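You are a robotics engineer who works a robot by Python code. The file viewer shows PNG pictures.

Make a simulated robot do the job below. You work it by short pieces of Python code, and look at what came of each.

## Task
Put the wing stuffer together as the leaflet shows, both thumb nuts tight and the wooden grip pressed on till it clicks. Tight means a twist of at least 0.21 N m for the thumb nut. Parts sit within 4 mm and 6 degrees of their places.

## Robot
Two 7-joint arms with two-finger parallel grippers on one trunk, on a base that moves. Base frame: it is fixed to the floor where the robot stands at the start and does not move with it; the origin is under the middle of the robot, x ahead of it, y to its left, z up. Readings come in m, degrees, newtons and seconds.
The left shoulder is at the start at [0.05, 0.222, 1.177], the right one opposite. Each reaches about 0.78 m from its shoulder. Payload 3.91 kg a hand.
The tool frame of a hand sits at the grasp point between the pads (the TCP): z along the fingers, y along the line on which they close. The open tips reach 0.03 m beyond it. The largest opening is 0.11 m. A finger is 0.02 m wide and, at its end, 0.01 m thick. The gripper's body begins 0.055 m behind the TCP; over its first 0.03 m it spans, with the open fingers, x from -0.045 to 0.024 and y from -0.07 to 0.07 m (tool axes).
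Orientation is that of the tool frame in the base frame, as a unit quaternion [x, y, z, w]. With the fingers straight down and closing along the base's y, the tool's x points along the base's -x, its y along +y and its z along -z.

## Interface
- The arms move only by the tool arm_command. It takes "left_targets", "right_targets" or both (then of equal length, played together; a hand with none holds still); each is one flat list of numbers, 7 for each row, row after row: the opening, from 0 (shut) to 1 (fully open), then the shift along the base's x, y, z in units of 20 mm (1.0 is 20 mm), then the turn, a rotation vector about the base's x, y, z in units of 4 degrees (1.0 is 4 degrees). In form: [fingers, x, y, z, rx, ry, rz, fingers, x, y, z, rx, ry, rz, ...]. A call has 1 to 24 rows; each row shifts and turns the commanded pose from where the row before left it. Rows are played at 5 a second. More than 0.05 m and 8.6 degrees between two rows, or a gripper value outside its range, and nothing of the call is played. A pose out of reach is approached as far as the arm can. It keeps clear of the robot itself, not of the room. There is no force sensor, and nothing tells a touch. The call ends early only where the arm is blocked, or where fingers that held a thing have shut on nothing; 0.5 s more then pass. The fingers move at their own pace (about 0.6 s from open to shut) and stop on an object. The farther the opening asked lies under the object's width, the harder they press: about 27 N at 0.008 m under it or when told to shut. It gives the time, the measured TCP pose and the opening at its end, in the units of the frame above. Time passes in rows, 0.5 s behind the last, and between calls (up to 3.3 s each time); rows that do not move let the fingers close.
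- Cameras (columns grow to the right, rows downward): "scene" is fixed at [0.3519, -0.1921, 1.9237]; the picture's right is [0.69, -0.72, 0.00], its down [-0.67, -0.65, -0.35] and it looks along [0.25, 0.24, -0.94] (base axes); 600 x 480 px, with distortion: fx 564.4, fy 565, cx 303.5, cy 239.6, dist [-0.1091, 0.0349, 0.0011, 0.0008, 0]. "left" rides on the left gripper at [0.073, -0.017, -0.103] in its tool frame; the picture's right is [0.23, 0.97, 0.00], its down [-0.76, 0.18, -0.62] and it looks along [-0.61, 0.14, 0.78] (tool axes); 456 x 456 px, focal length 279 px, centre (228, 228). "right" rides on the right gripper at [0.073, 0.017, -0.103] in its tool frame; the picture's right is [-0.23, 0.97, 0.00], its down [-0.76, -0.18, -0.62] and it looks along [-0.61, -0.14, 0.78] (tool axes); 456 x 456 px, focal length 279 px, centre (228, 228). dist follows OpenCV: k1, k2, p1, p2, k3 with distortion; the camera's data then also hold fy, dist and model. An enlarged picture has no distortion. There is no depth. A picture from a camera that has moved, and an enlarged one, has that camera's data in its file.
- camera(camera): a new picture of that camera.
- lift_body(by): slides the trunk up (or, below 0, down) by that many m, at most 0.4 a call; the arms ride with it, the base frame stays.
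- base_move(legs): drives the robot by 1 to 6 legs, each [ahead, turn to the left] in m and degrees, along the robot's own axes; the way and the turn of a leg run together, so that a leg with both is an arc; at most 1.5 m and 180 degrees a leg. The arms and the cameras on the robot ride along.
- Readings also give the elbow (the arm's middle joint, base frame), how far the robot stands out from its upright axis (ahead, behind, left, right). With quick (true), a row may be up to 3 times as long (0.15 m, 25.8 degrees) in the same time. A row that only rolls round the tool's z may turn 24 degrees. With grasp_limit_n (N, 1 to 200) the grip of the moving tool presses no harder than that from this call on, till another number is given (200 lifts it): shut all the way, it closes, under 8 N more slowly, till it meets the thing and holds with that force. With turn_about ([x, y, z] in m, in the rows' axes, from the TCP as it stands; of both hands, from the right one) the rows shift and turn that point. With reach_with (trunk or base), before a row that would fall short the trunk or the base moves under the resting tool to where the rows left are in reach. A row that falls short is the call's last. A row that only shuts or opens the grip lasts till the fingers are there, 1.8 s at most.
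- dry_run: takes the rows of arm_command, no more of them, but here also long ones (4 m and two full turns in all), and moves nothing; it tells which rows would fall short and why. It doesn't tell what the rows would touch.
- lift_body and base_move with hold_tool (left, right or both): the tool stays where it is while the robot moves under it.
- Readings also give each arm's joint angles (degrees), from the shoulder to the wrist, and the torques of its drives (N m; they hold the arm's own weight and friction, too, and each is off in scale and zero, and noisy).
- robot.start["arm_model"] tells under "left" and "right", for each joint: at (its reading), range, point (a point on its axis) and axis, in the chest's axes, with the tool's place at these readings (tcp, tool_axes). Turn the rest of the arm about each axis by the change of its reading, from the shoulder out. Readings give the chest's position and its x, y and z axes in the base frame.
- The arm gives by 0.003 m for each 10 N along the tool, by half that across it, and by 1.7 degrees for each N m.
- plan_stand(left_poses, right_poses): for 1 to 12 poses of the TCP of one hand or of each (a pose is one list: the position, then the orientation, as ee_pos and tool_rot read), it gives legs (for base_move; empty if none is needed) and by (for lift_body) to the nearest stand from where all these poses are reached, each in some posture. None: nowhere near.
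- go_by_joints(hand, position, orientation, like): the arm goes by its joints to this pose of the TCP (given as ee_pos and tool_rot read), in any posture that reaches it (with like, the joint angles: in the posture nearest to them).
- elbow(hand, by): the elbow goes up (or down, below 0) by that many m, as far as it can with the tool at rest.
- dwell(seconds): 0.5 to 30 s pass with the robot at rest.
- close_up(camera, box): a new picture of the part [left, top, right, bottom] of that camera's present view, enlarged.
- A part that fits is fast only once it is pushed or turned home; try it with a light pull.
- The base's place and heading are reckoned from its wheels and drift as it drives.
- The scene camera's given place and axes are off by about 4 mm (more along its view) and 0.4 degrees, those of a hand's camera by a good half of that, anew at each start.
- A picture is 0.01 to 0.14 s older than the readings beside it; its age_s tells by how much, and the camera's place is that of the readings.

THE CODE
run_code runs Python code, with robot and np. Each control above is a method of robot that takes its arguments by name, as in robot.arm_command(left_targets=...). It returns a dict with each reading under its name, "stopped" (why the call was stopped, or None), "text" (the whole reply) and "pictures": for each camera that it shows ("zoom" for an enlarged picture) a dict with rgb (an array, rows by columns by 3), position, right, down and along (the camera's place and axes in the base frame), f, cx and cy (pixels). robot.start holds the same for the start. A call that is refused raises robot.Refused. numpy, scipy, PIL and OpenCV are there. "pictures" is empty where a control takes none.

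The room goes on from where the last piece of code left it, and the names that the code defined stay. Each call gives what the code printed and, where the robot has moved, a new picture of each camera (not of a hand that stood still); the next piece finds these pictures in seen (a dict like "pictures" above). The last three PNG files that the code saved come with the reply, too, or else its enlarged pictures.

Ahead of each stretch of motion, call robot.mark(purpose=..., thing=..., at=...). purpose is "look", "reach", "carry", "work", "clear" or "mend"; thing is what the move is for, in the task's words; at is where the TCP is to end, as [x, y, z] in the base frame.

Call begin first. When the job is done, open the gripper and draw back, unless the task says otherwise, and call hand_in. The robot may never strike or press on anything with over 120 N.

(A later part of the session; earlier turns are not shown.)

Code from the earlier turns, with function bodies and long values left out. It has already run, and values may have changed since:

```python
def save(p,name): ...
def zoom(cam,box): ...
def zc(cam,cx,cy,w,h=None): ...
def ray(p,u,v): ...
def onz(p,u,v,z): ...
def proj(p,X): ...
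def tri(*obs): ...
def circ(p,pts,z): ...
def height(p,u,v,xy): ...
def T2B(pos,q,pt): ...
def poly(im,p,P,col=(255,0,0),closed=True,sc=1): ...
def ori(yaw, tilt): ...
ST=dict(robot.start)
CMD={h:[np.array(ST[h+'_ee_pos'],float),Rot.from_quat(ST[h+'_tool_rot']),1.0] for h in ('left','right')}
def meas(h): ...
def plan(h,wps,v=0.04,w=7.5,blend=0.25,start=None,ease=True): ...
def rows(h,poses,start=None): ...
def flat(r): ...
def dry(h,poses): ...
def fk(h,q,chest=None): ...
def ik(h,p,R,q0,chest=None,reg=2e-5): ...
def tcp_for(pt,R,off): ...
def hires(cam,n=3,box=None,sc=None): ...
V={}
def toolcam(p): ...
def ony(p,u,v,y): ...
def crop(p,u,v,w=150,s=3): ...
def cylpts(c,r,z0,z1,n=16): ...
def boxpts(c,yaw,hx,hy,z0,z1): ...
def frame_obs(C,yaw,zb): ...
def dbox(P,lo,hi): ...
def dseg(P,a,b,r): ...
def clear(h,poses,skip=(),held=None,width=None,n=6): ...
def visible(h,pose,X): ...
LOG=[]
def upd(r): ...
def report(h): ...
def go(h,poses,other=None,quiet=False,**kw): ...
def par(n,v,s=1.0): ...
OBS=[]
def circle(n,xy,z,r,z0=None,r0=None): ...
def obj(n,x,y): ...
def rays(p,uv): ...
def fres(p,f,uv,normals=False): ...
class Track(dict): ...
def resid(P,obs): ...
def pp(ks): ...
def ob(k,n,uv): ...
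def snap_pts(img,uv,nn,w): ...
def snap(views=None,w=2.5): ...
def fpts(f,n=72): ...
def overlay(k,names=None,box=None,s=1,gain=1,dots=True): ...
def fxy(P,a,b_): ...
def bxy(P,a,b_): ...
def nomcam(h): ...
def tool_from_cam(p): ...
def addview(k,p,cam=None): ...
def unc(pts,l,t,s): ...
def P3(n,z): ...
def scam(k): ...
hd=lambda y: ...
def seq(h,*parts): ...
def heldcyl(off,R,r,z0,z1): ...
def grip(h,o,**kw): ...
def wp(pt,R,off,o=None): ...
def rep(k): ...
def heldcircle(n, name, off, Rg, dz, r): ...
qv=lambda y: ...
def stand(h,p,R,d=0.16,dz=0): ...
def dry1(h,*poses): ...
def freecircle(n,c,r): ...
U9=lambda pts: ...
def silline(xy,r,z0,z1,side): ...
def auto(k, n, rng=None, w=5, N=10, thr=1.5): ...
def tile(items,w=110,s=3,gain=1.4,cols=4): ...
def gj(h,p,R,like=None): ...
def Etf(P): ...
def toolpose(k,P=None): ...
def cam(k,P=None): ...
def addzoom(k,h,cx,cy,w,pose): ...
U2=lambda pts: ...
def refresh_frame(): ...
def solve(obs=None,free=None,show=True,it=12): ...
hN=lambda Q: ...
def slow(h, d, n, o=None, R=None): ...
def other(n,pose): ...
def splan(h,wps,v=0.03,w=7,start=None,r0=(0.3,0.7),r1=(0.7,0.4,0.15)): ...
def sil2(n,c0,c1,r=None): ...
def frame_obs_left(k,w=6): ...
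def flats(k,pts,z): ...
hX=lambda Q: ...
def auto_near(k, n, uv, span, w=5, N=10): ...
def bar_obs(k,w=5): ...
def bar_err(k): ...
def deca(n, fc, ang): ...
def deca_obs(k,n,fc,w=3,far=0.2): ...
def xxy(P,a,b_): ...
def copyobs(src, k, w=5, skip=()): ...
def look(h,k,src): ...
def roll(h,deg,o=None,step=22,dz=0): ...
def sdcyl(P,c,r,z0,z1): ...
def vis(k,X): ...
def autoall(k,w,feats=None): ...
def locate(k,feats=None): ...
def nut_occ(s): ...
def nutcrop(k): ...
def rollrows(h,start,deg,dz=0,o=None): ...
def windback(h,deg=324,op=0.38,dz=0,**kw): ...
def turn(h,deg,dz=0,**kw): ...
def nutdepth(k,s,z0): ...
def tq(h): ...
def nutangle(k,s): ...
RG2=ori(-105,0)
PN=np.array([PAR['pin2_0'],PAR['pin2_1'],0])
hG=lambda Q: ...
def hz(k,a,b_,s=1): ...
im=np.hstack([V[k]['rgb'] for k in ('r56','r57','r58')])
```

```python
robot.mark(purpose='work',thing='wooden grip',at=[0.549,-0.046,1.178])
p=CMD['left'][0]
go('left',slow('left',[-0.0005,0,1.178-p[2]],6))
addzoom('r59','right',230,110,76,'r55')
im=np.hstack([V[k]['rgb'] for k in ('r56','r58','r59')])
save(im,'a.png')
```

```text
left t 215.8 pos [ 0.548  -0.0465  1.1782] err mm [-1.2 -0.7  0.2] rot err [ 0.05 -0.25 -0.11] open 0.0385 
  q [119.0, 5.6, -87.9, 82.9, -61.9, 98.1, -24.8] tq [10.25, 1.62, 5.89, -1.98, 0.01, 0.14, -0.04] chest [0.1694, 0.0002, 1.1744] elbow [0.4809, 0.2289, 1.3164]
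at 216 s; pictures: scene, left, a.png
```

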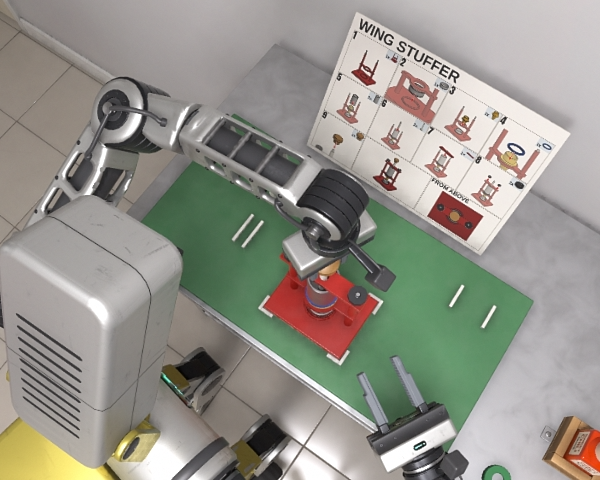

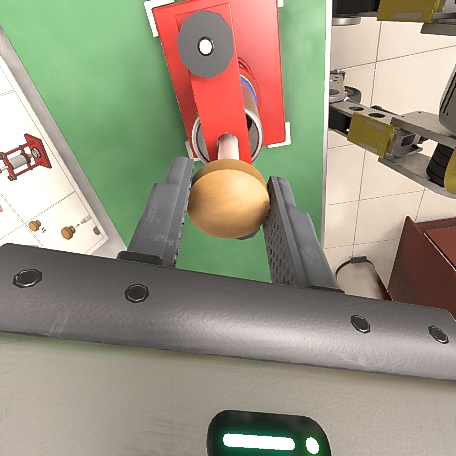

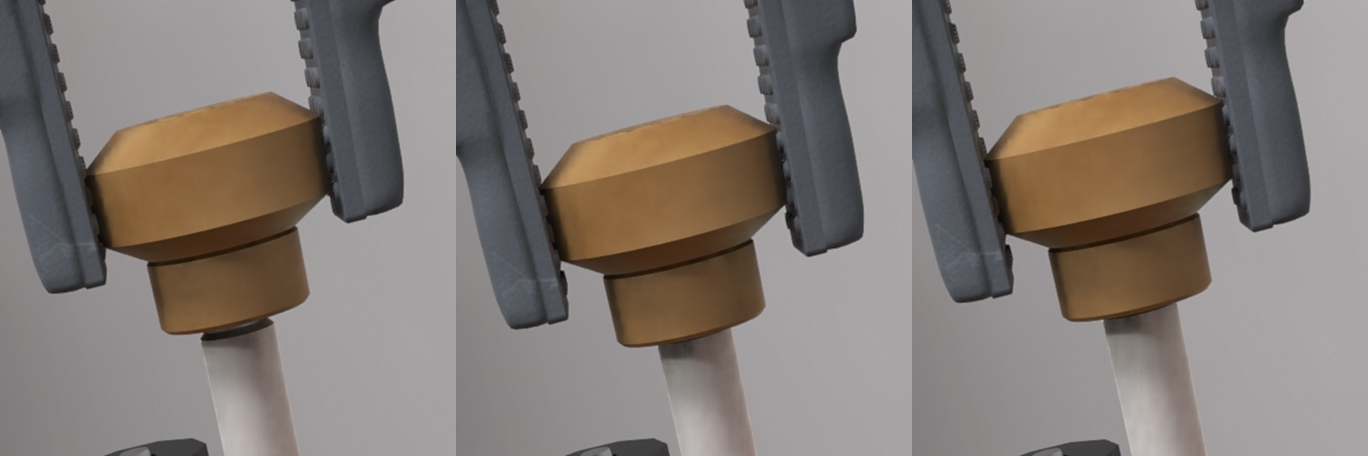

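```python
import cv2
def crop(k,x0,y0,x1,y1,s=3): return cv2.resize(V[k]['rgb'][y0:y1,x0:x1],None,fx=s,fy=s,interpolation=cv2.INTER_CUBIC)
ks=[k for k in ('r55','r56','r58','r59') if k in V]
print([(k,V[k]['rgb'].shape) for k in ks])
im=np.vstack([np.hstack([crop('r56',140,250,330,390),crop('r57',140,250,330,390)]),np.hstack([crop('r58',140,250,330,390),crop('r59',140,250,330,390)])])
save(np.clip(im*1.4,0,255).astype(np.uint8),'a.png')
save(V['r55'],'b.png')
z=zc('scene',345,150,70);save(z,'c.png')
```

```text
[('r55', (1380, 960, 3)), ('r56', (456, 456, 3)), ('r58', (456, 456, 3)), ('r59', (456, 456, 3))]
at 216 s; pictures: a.png, b.png, c.png
```

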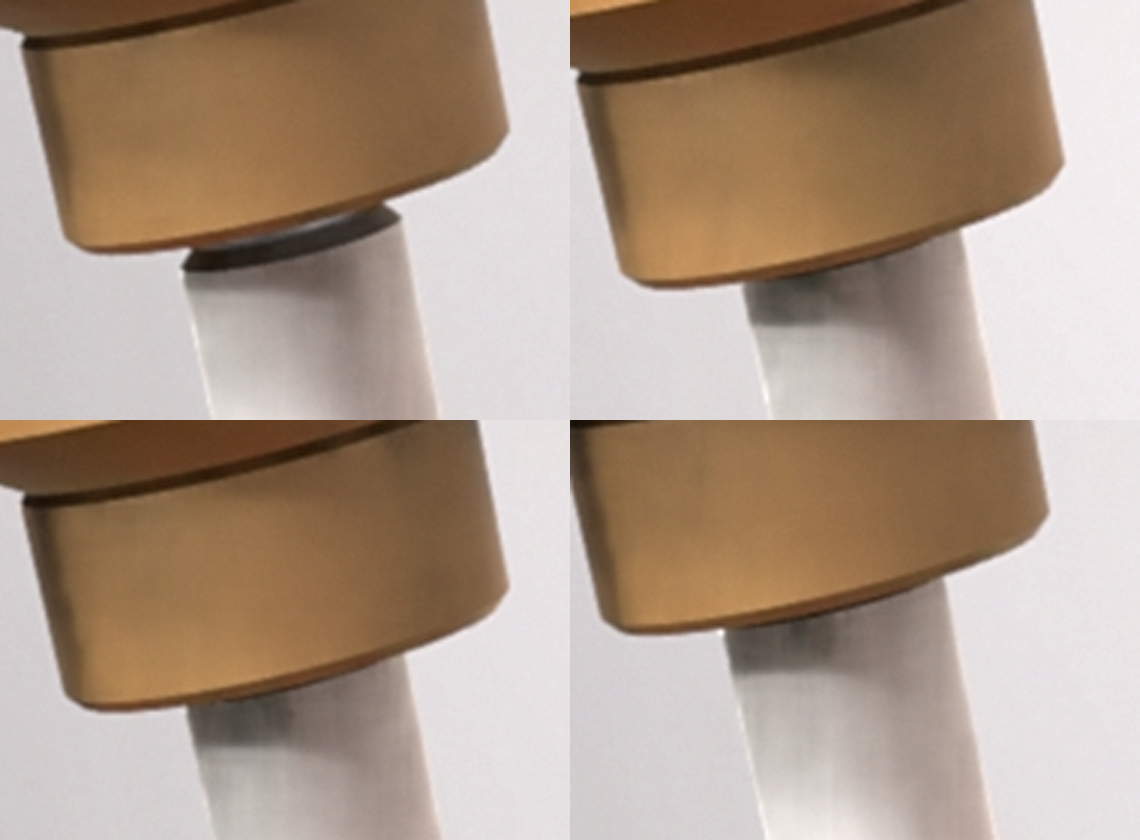

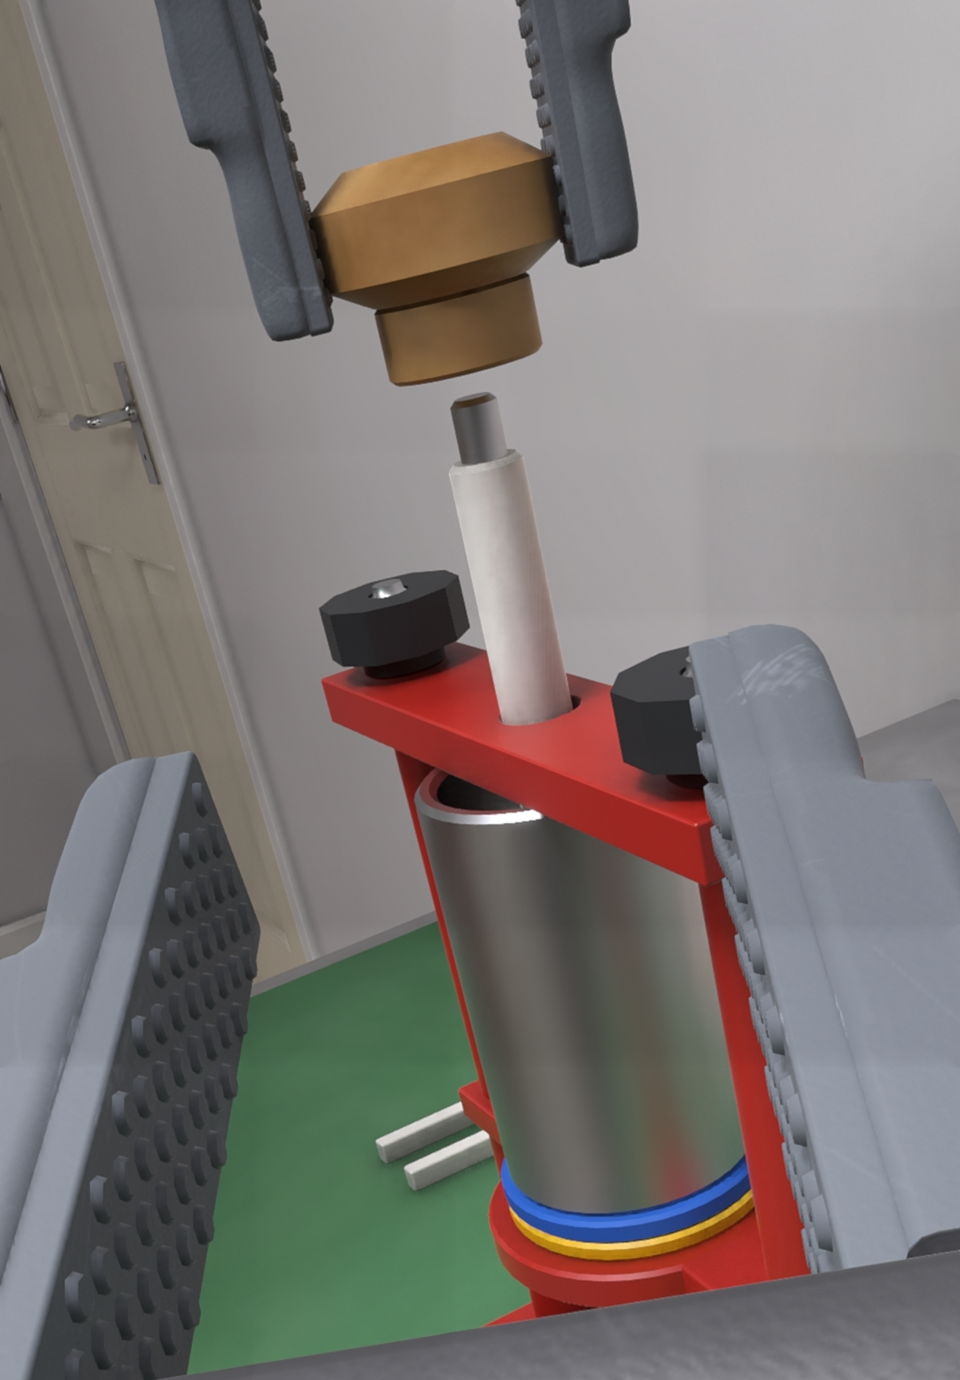

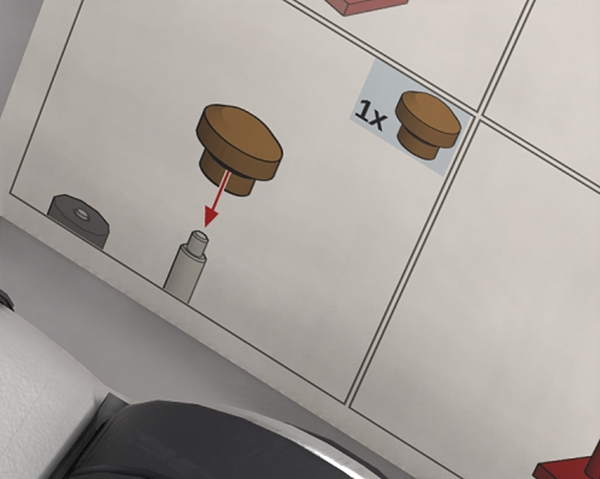

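```python
robot.mark(purpose='work',thing='wooden grip',at=[0.549,-0.046,1.1735])
p=CMD['left'][0]
go('left',slow('left',[-0.0003,0,1.1733-p[2]],3))
addzoom('r60','right',230,110,76,'r55')
im=np.hstack([V[k]['rgb'] for k in ('r58','r59','r60')])
save(im,'a.png')
p=CMD['left'][0]
PP=splan('left',[(p+np.array([0,0,0.045]),RG2,0.54),(np.array([0.535,0.02,1.24]),RG2,0.54),(np.array([0.50,0.19,1.24]),RG2,0.54)],start=[p,RG2,0.54])
for q in PP: print(np.round(q[0],4),q[2])
dry('left',PP)
```

```text
left t 216.8 pos [ 0.5475 -0.0469  1.1731] err mm [-1.4 -1.1 -0.2] rot err [ 0.05 -0.25  0.05] open 0.0385 
  q [118.7, 5.7, -88.1, 83.5, -62.3, 97.6, -24.5] tq [9.43, 1.04, 5.39, -1.44, 0.11, 0.03, 0.01] chest [0.1692, 0.0003, 1.1745] elbow [0.4838, 0.2282, 1.3163]
[ 0.5489 -0.0458  1.1823] 0.54
[ 0.5488 -0.0454  1.2015] 0.54
[ 0.5463 -0.0335  1.2211] 0.54
[ 0.5412 -0.0096  1.2302] 0.54
[0.5356 0.0173 1.2368] 0.54
[0.5299 0.0447 1.2398] 0.54
[0.5242 0.0726 1.24  ] 0.54
[0.5184 0.1005 1.24  ] 0.54
[0.5127 0.1284 1.24  ] 0.54
[0.5073 0.1548 1.24  ] 0.54
[0.503  0.1753 1.24  ] 0.54
[0.5009 0.1856 1.24  ] 0.54
[0.5  0.19 1.24] 0.54
at 217 s; pictures: scene, left, a.png
```

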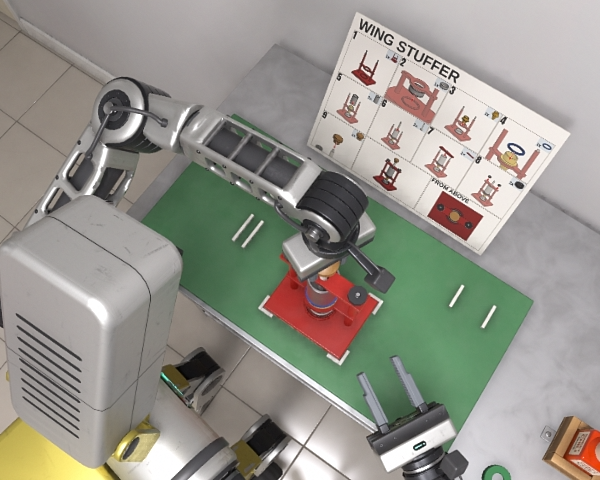

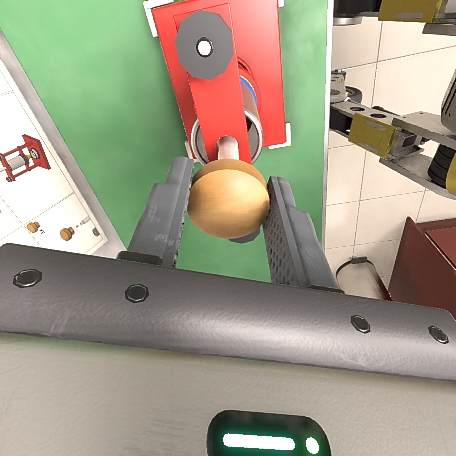

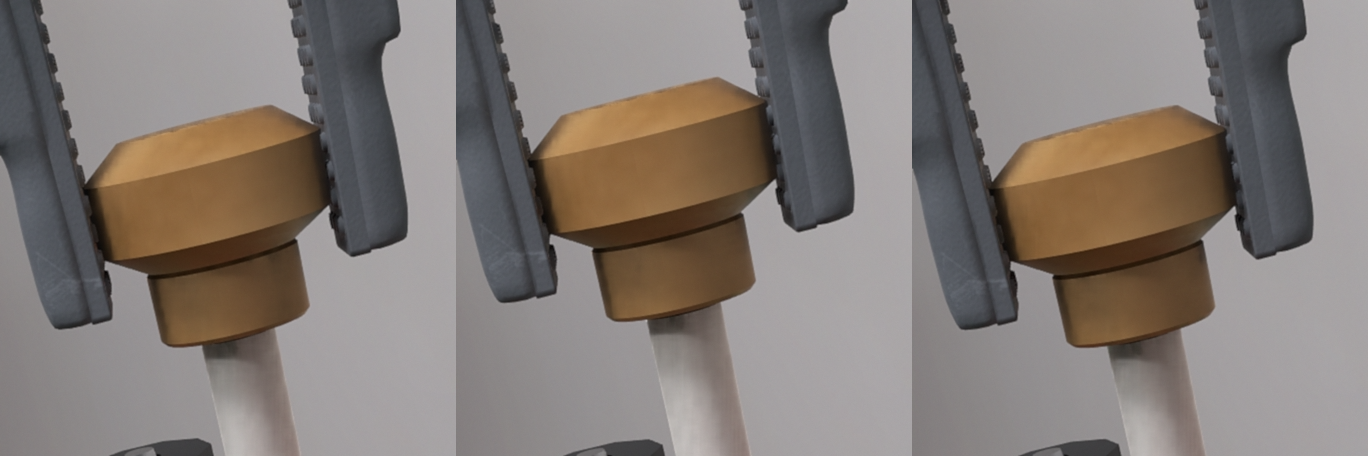

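```python
t=dry('left',PP);print(t[:400])
```

```text
every row is in reach
at 217 s; pictures: scene
```

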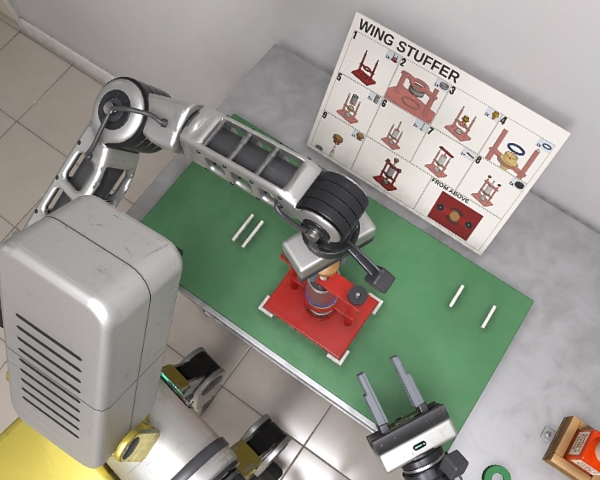

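```python
robot.mark(purpose='clear',thing='wooden grip',at=[0.50,0.19,1.24])
grip('left',0.54)
go('left',PP)
addzoom('r61','right',230,110,76,'r55')
im=np.hstack([V[k]['rgb'] for k in ('r58','r60','r61')])
save(im,'a.png')
hv=hires('right',box=(150,60,310,300),sc=6);save(hv,'b.png')
z=zc('scene',322,290,150);save(z,'c.png')
```

```text
left t 217.3 pos [ 0.5474 -0.0469  1.1731] err mm [-1.5 -1.1 -0.2] rot err [ 0.05 -0.25 -0.11] open 0.0591 
  q [118.7, 5.7, -88.1, 83.5, -62.3, 97.6, -24.5] tq [9.67, 2.19, 5.75, -2.08, 0.01, 0.01, -0.01] chest [0.1693, 0.0003, 1.1744] elbow [0.4797, 0.2291, 1.3191]
left t 220.3 pos [0.5001 0.1891 1.2387] err mm [ 0.1 -0.9 -1.3] rot err [ 0.05 -0.25 -0.11] open 0.0591 
  q [135.7, 47.8, -93.9, 107.6, -50.9, 108.2, -39.5] tq [6.41, -2.43, 5.08, -2.61, -0.12, 0.04, -0.02] chest [0.1688, -0.0008, 1.174] elbow [0.3706, 0.4292, 1.3268]
at 220 s; pictures: scene, left, a.png, b.png, c.png
```

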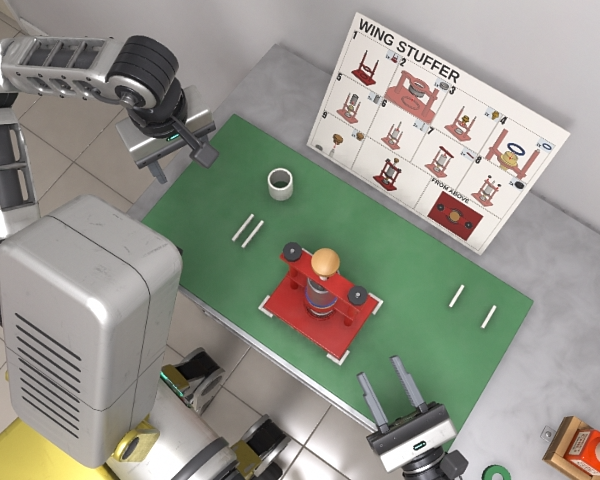

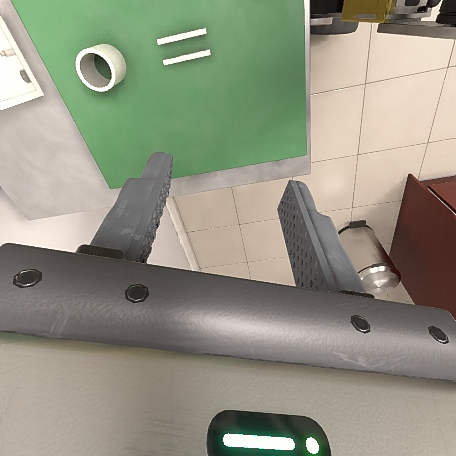

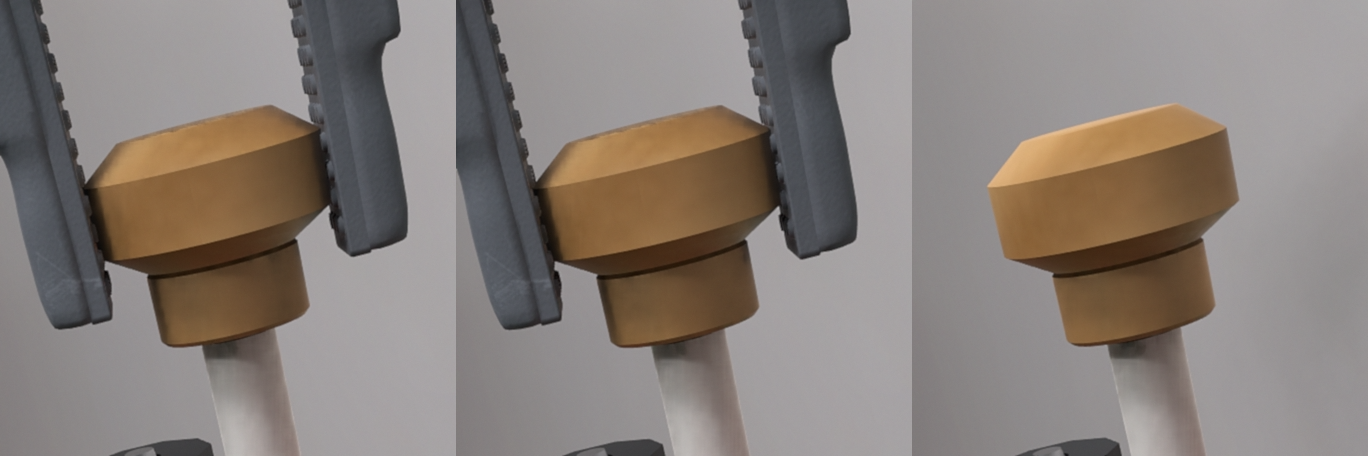

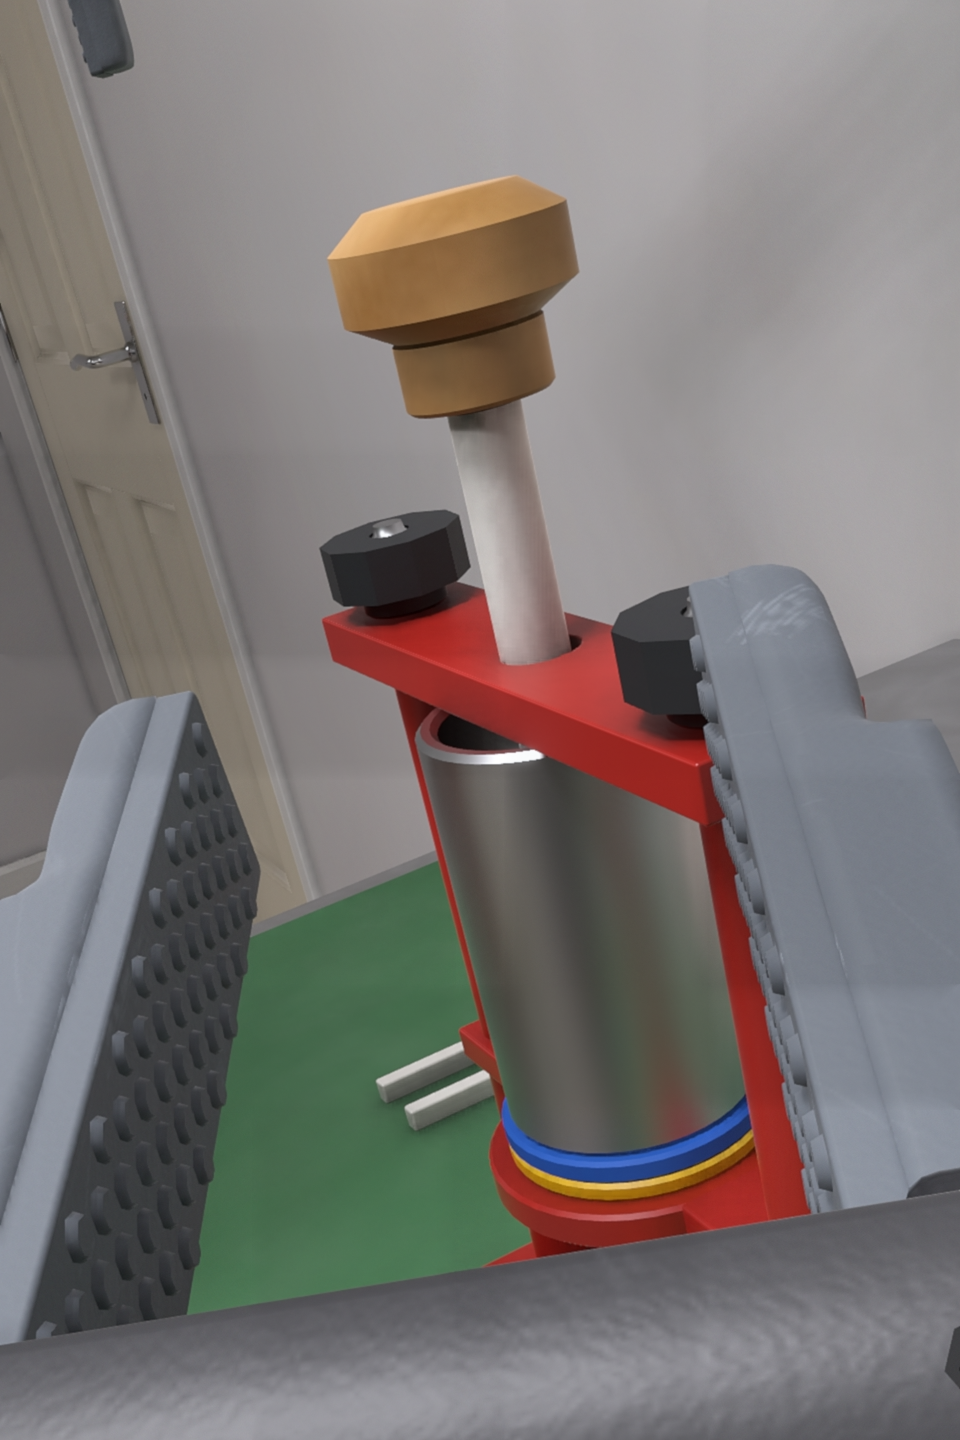

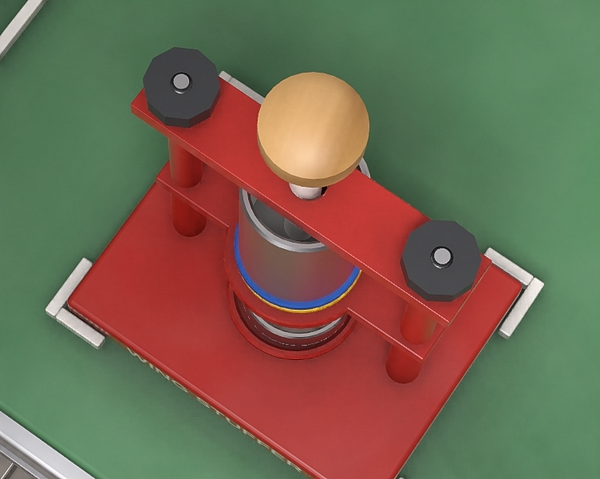

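```python
a=zc('scene',388,175,70)['rgb'];b=zc('scene',454,210,90)['rgb']
save(np.hstack([a,b]),'a.png')
now=robot.camera(camera='scene')['pictures']['scene']['rgb']
save(np.hstack([robot.start['pictures']['scene']['rgb'],now]),'b.png')
save(zc('scene',321,300,70),'c.png')
```

```text
at 220 s; pictures: a.png, b.png, c.png
```

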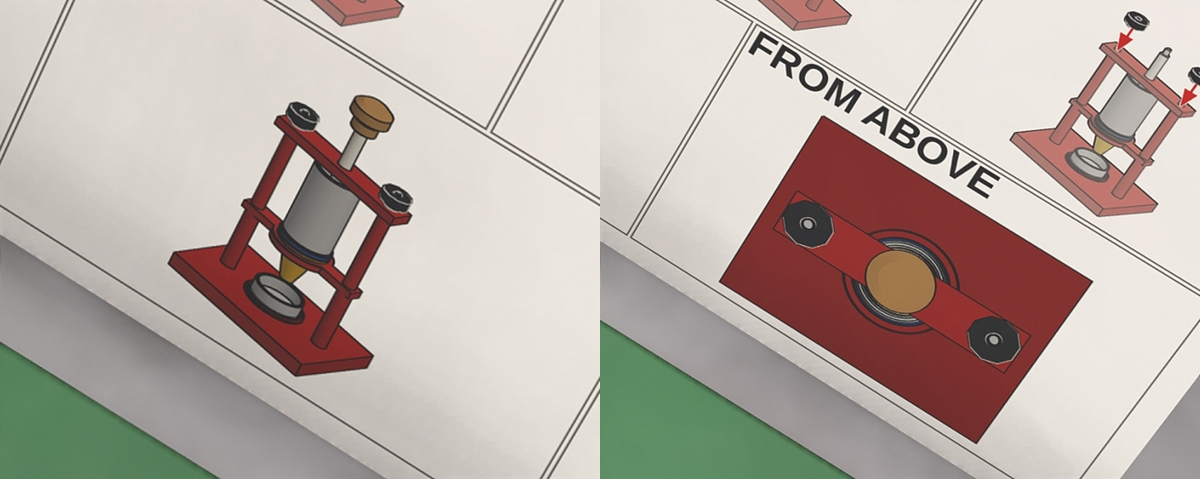

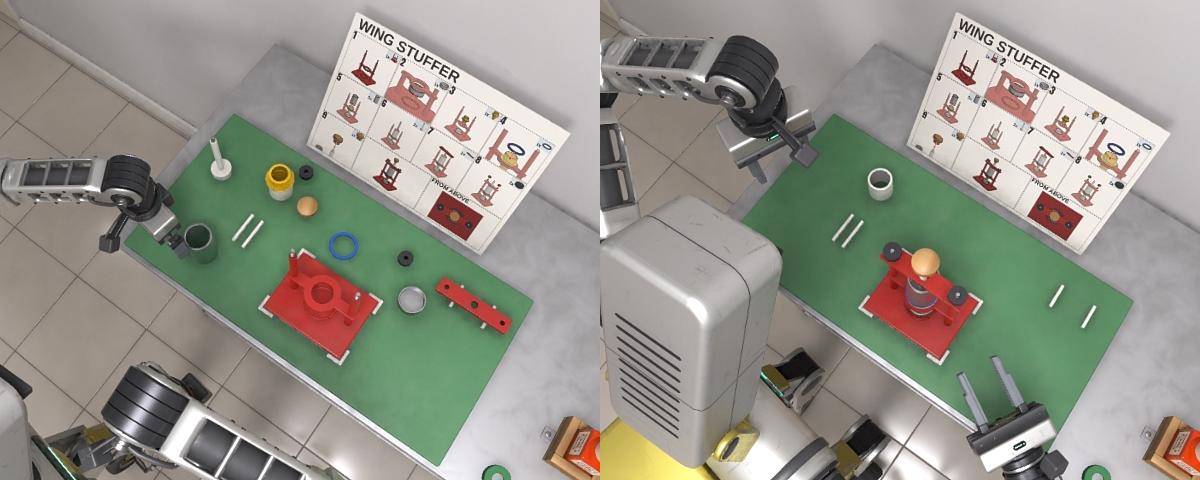

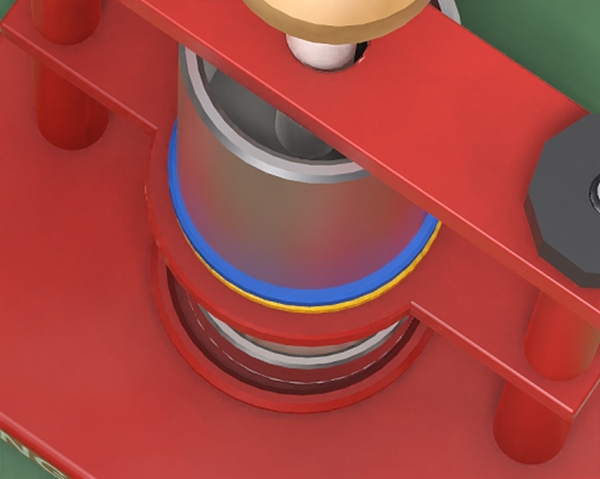

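Request:
hand_in()

```text
Handed in.
```

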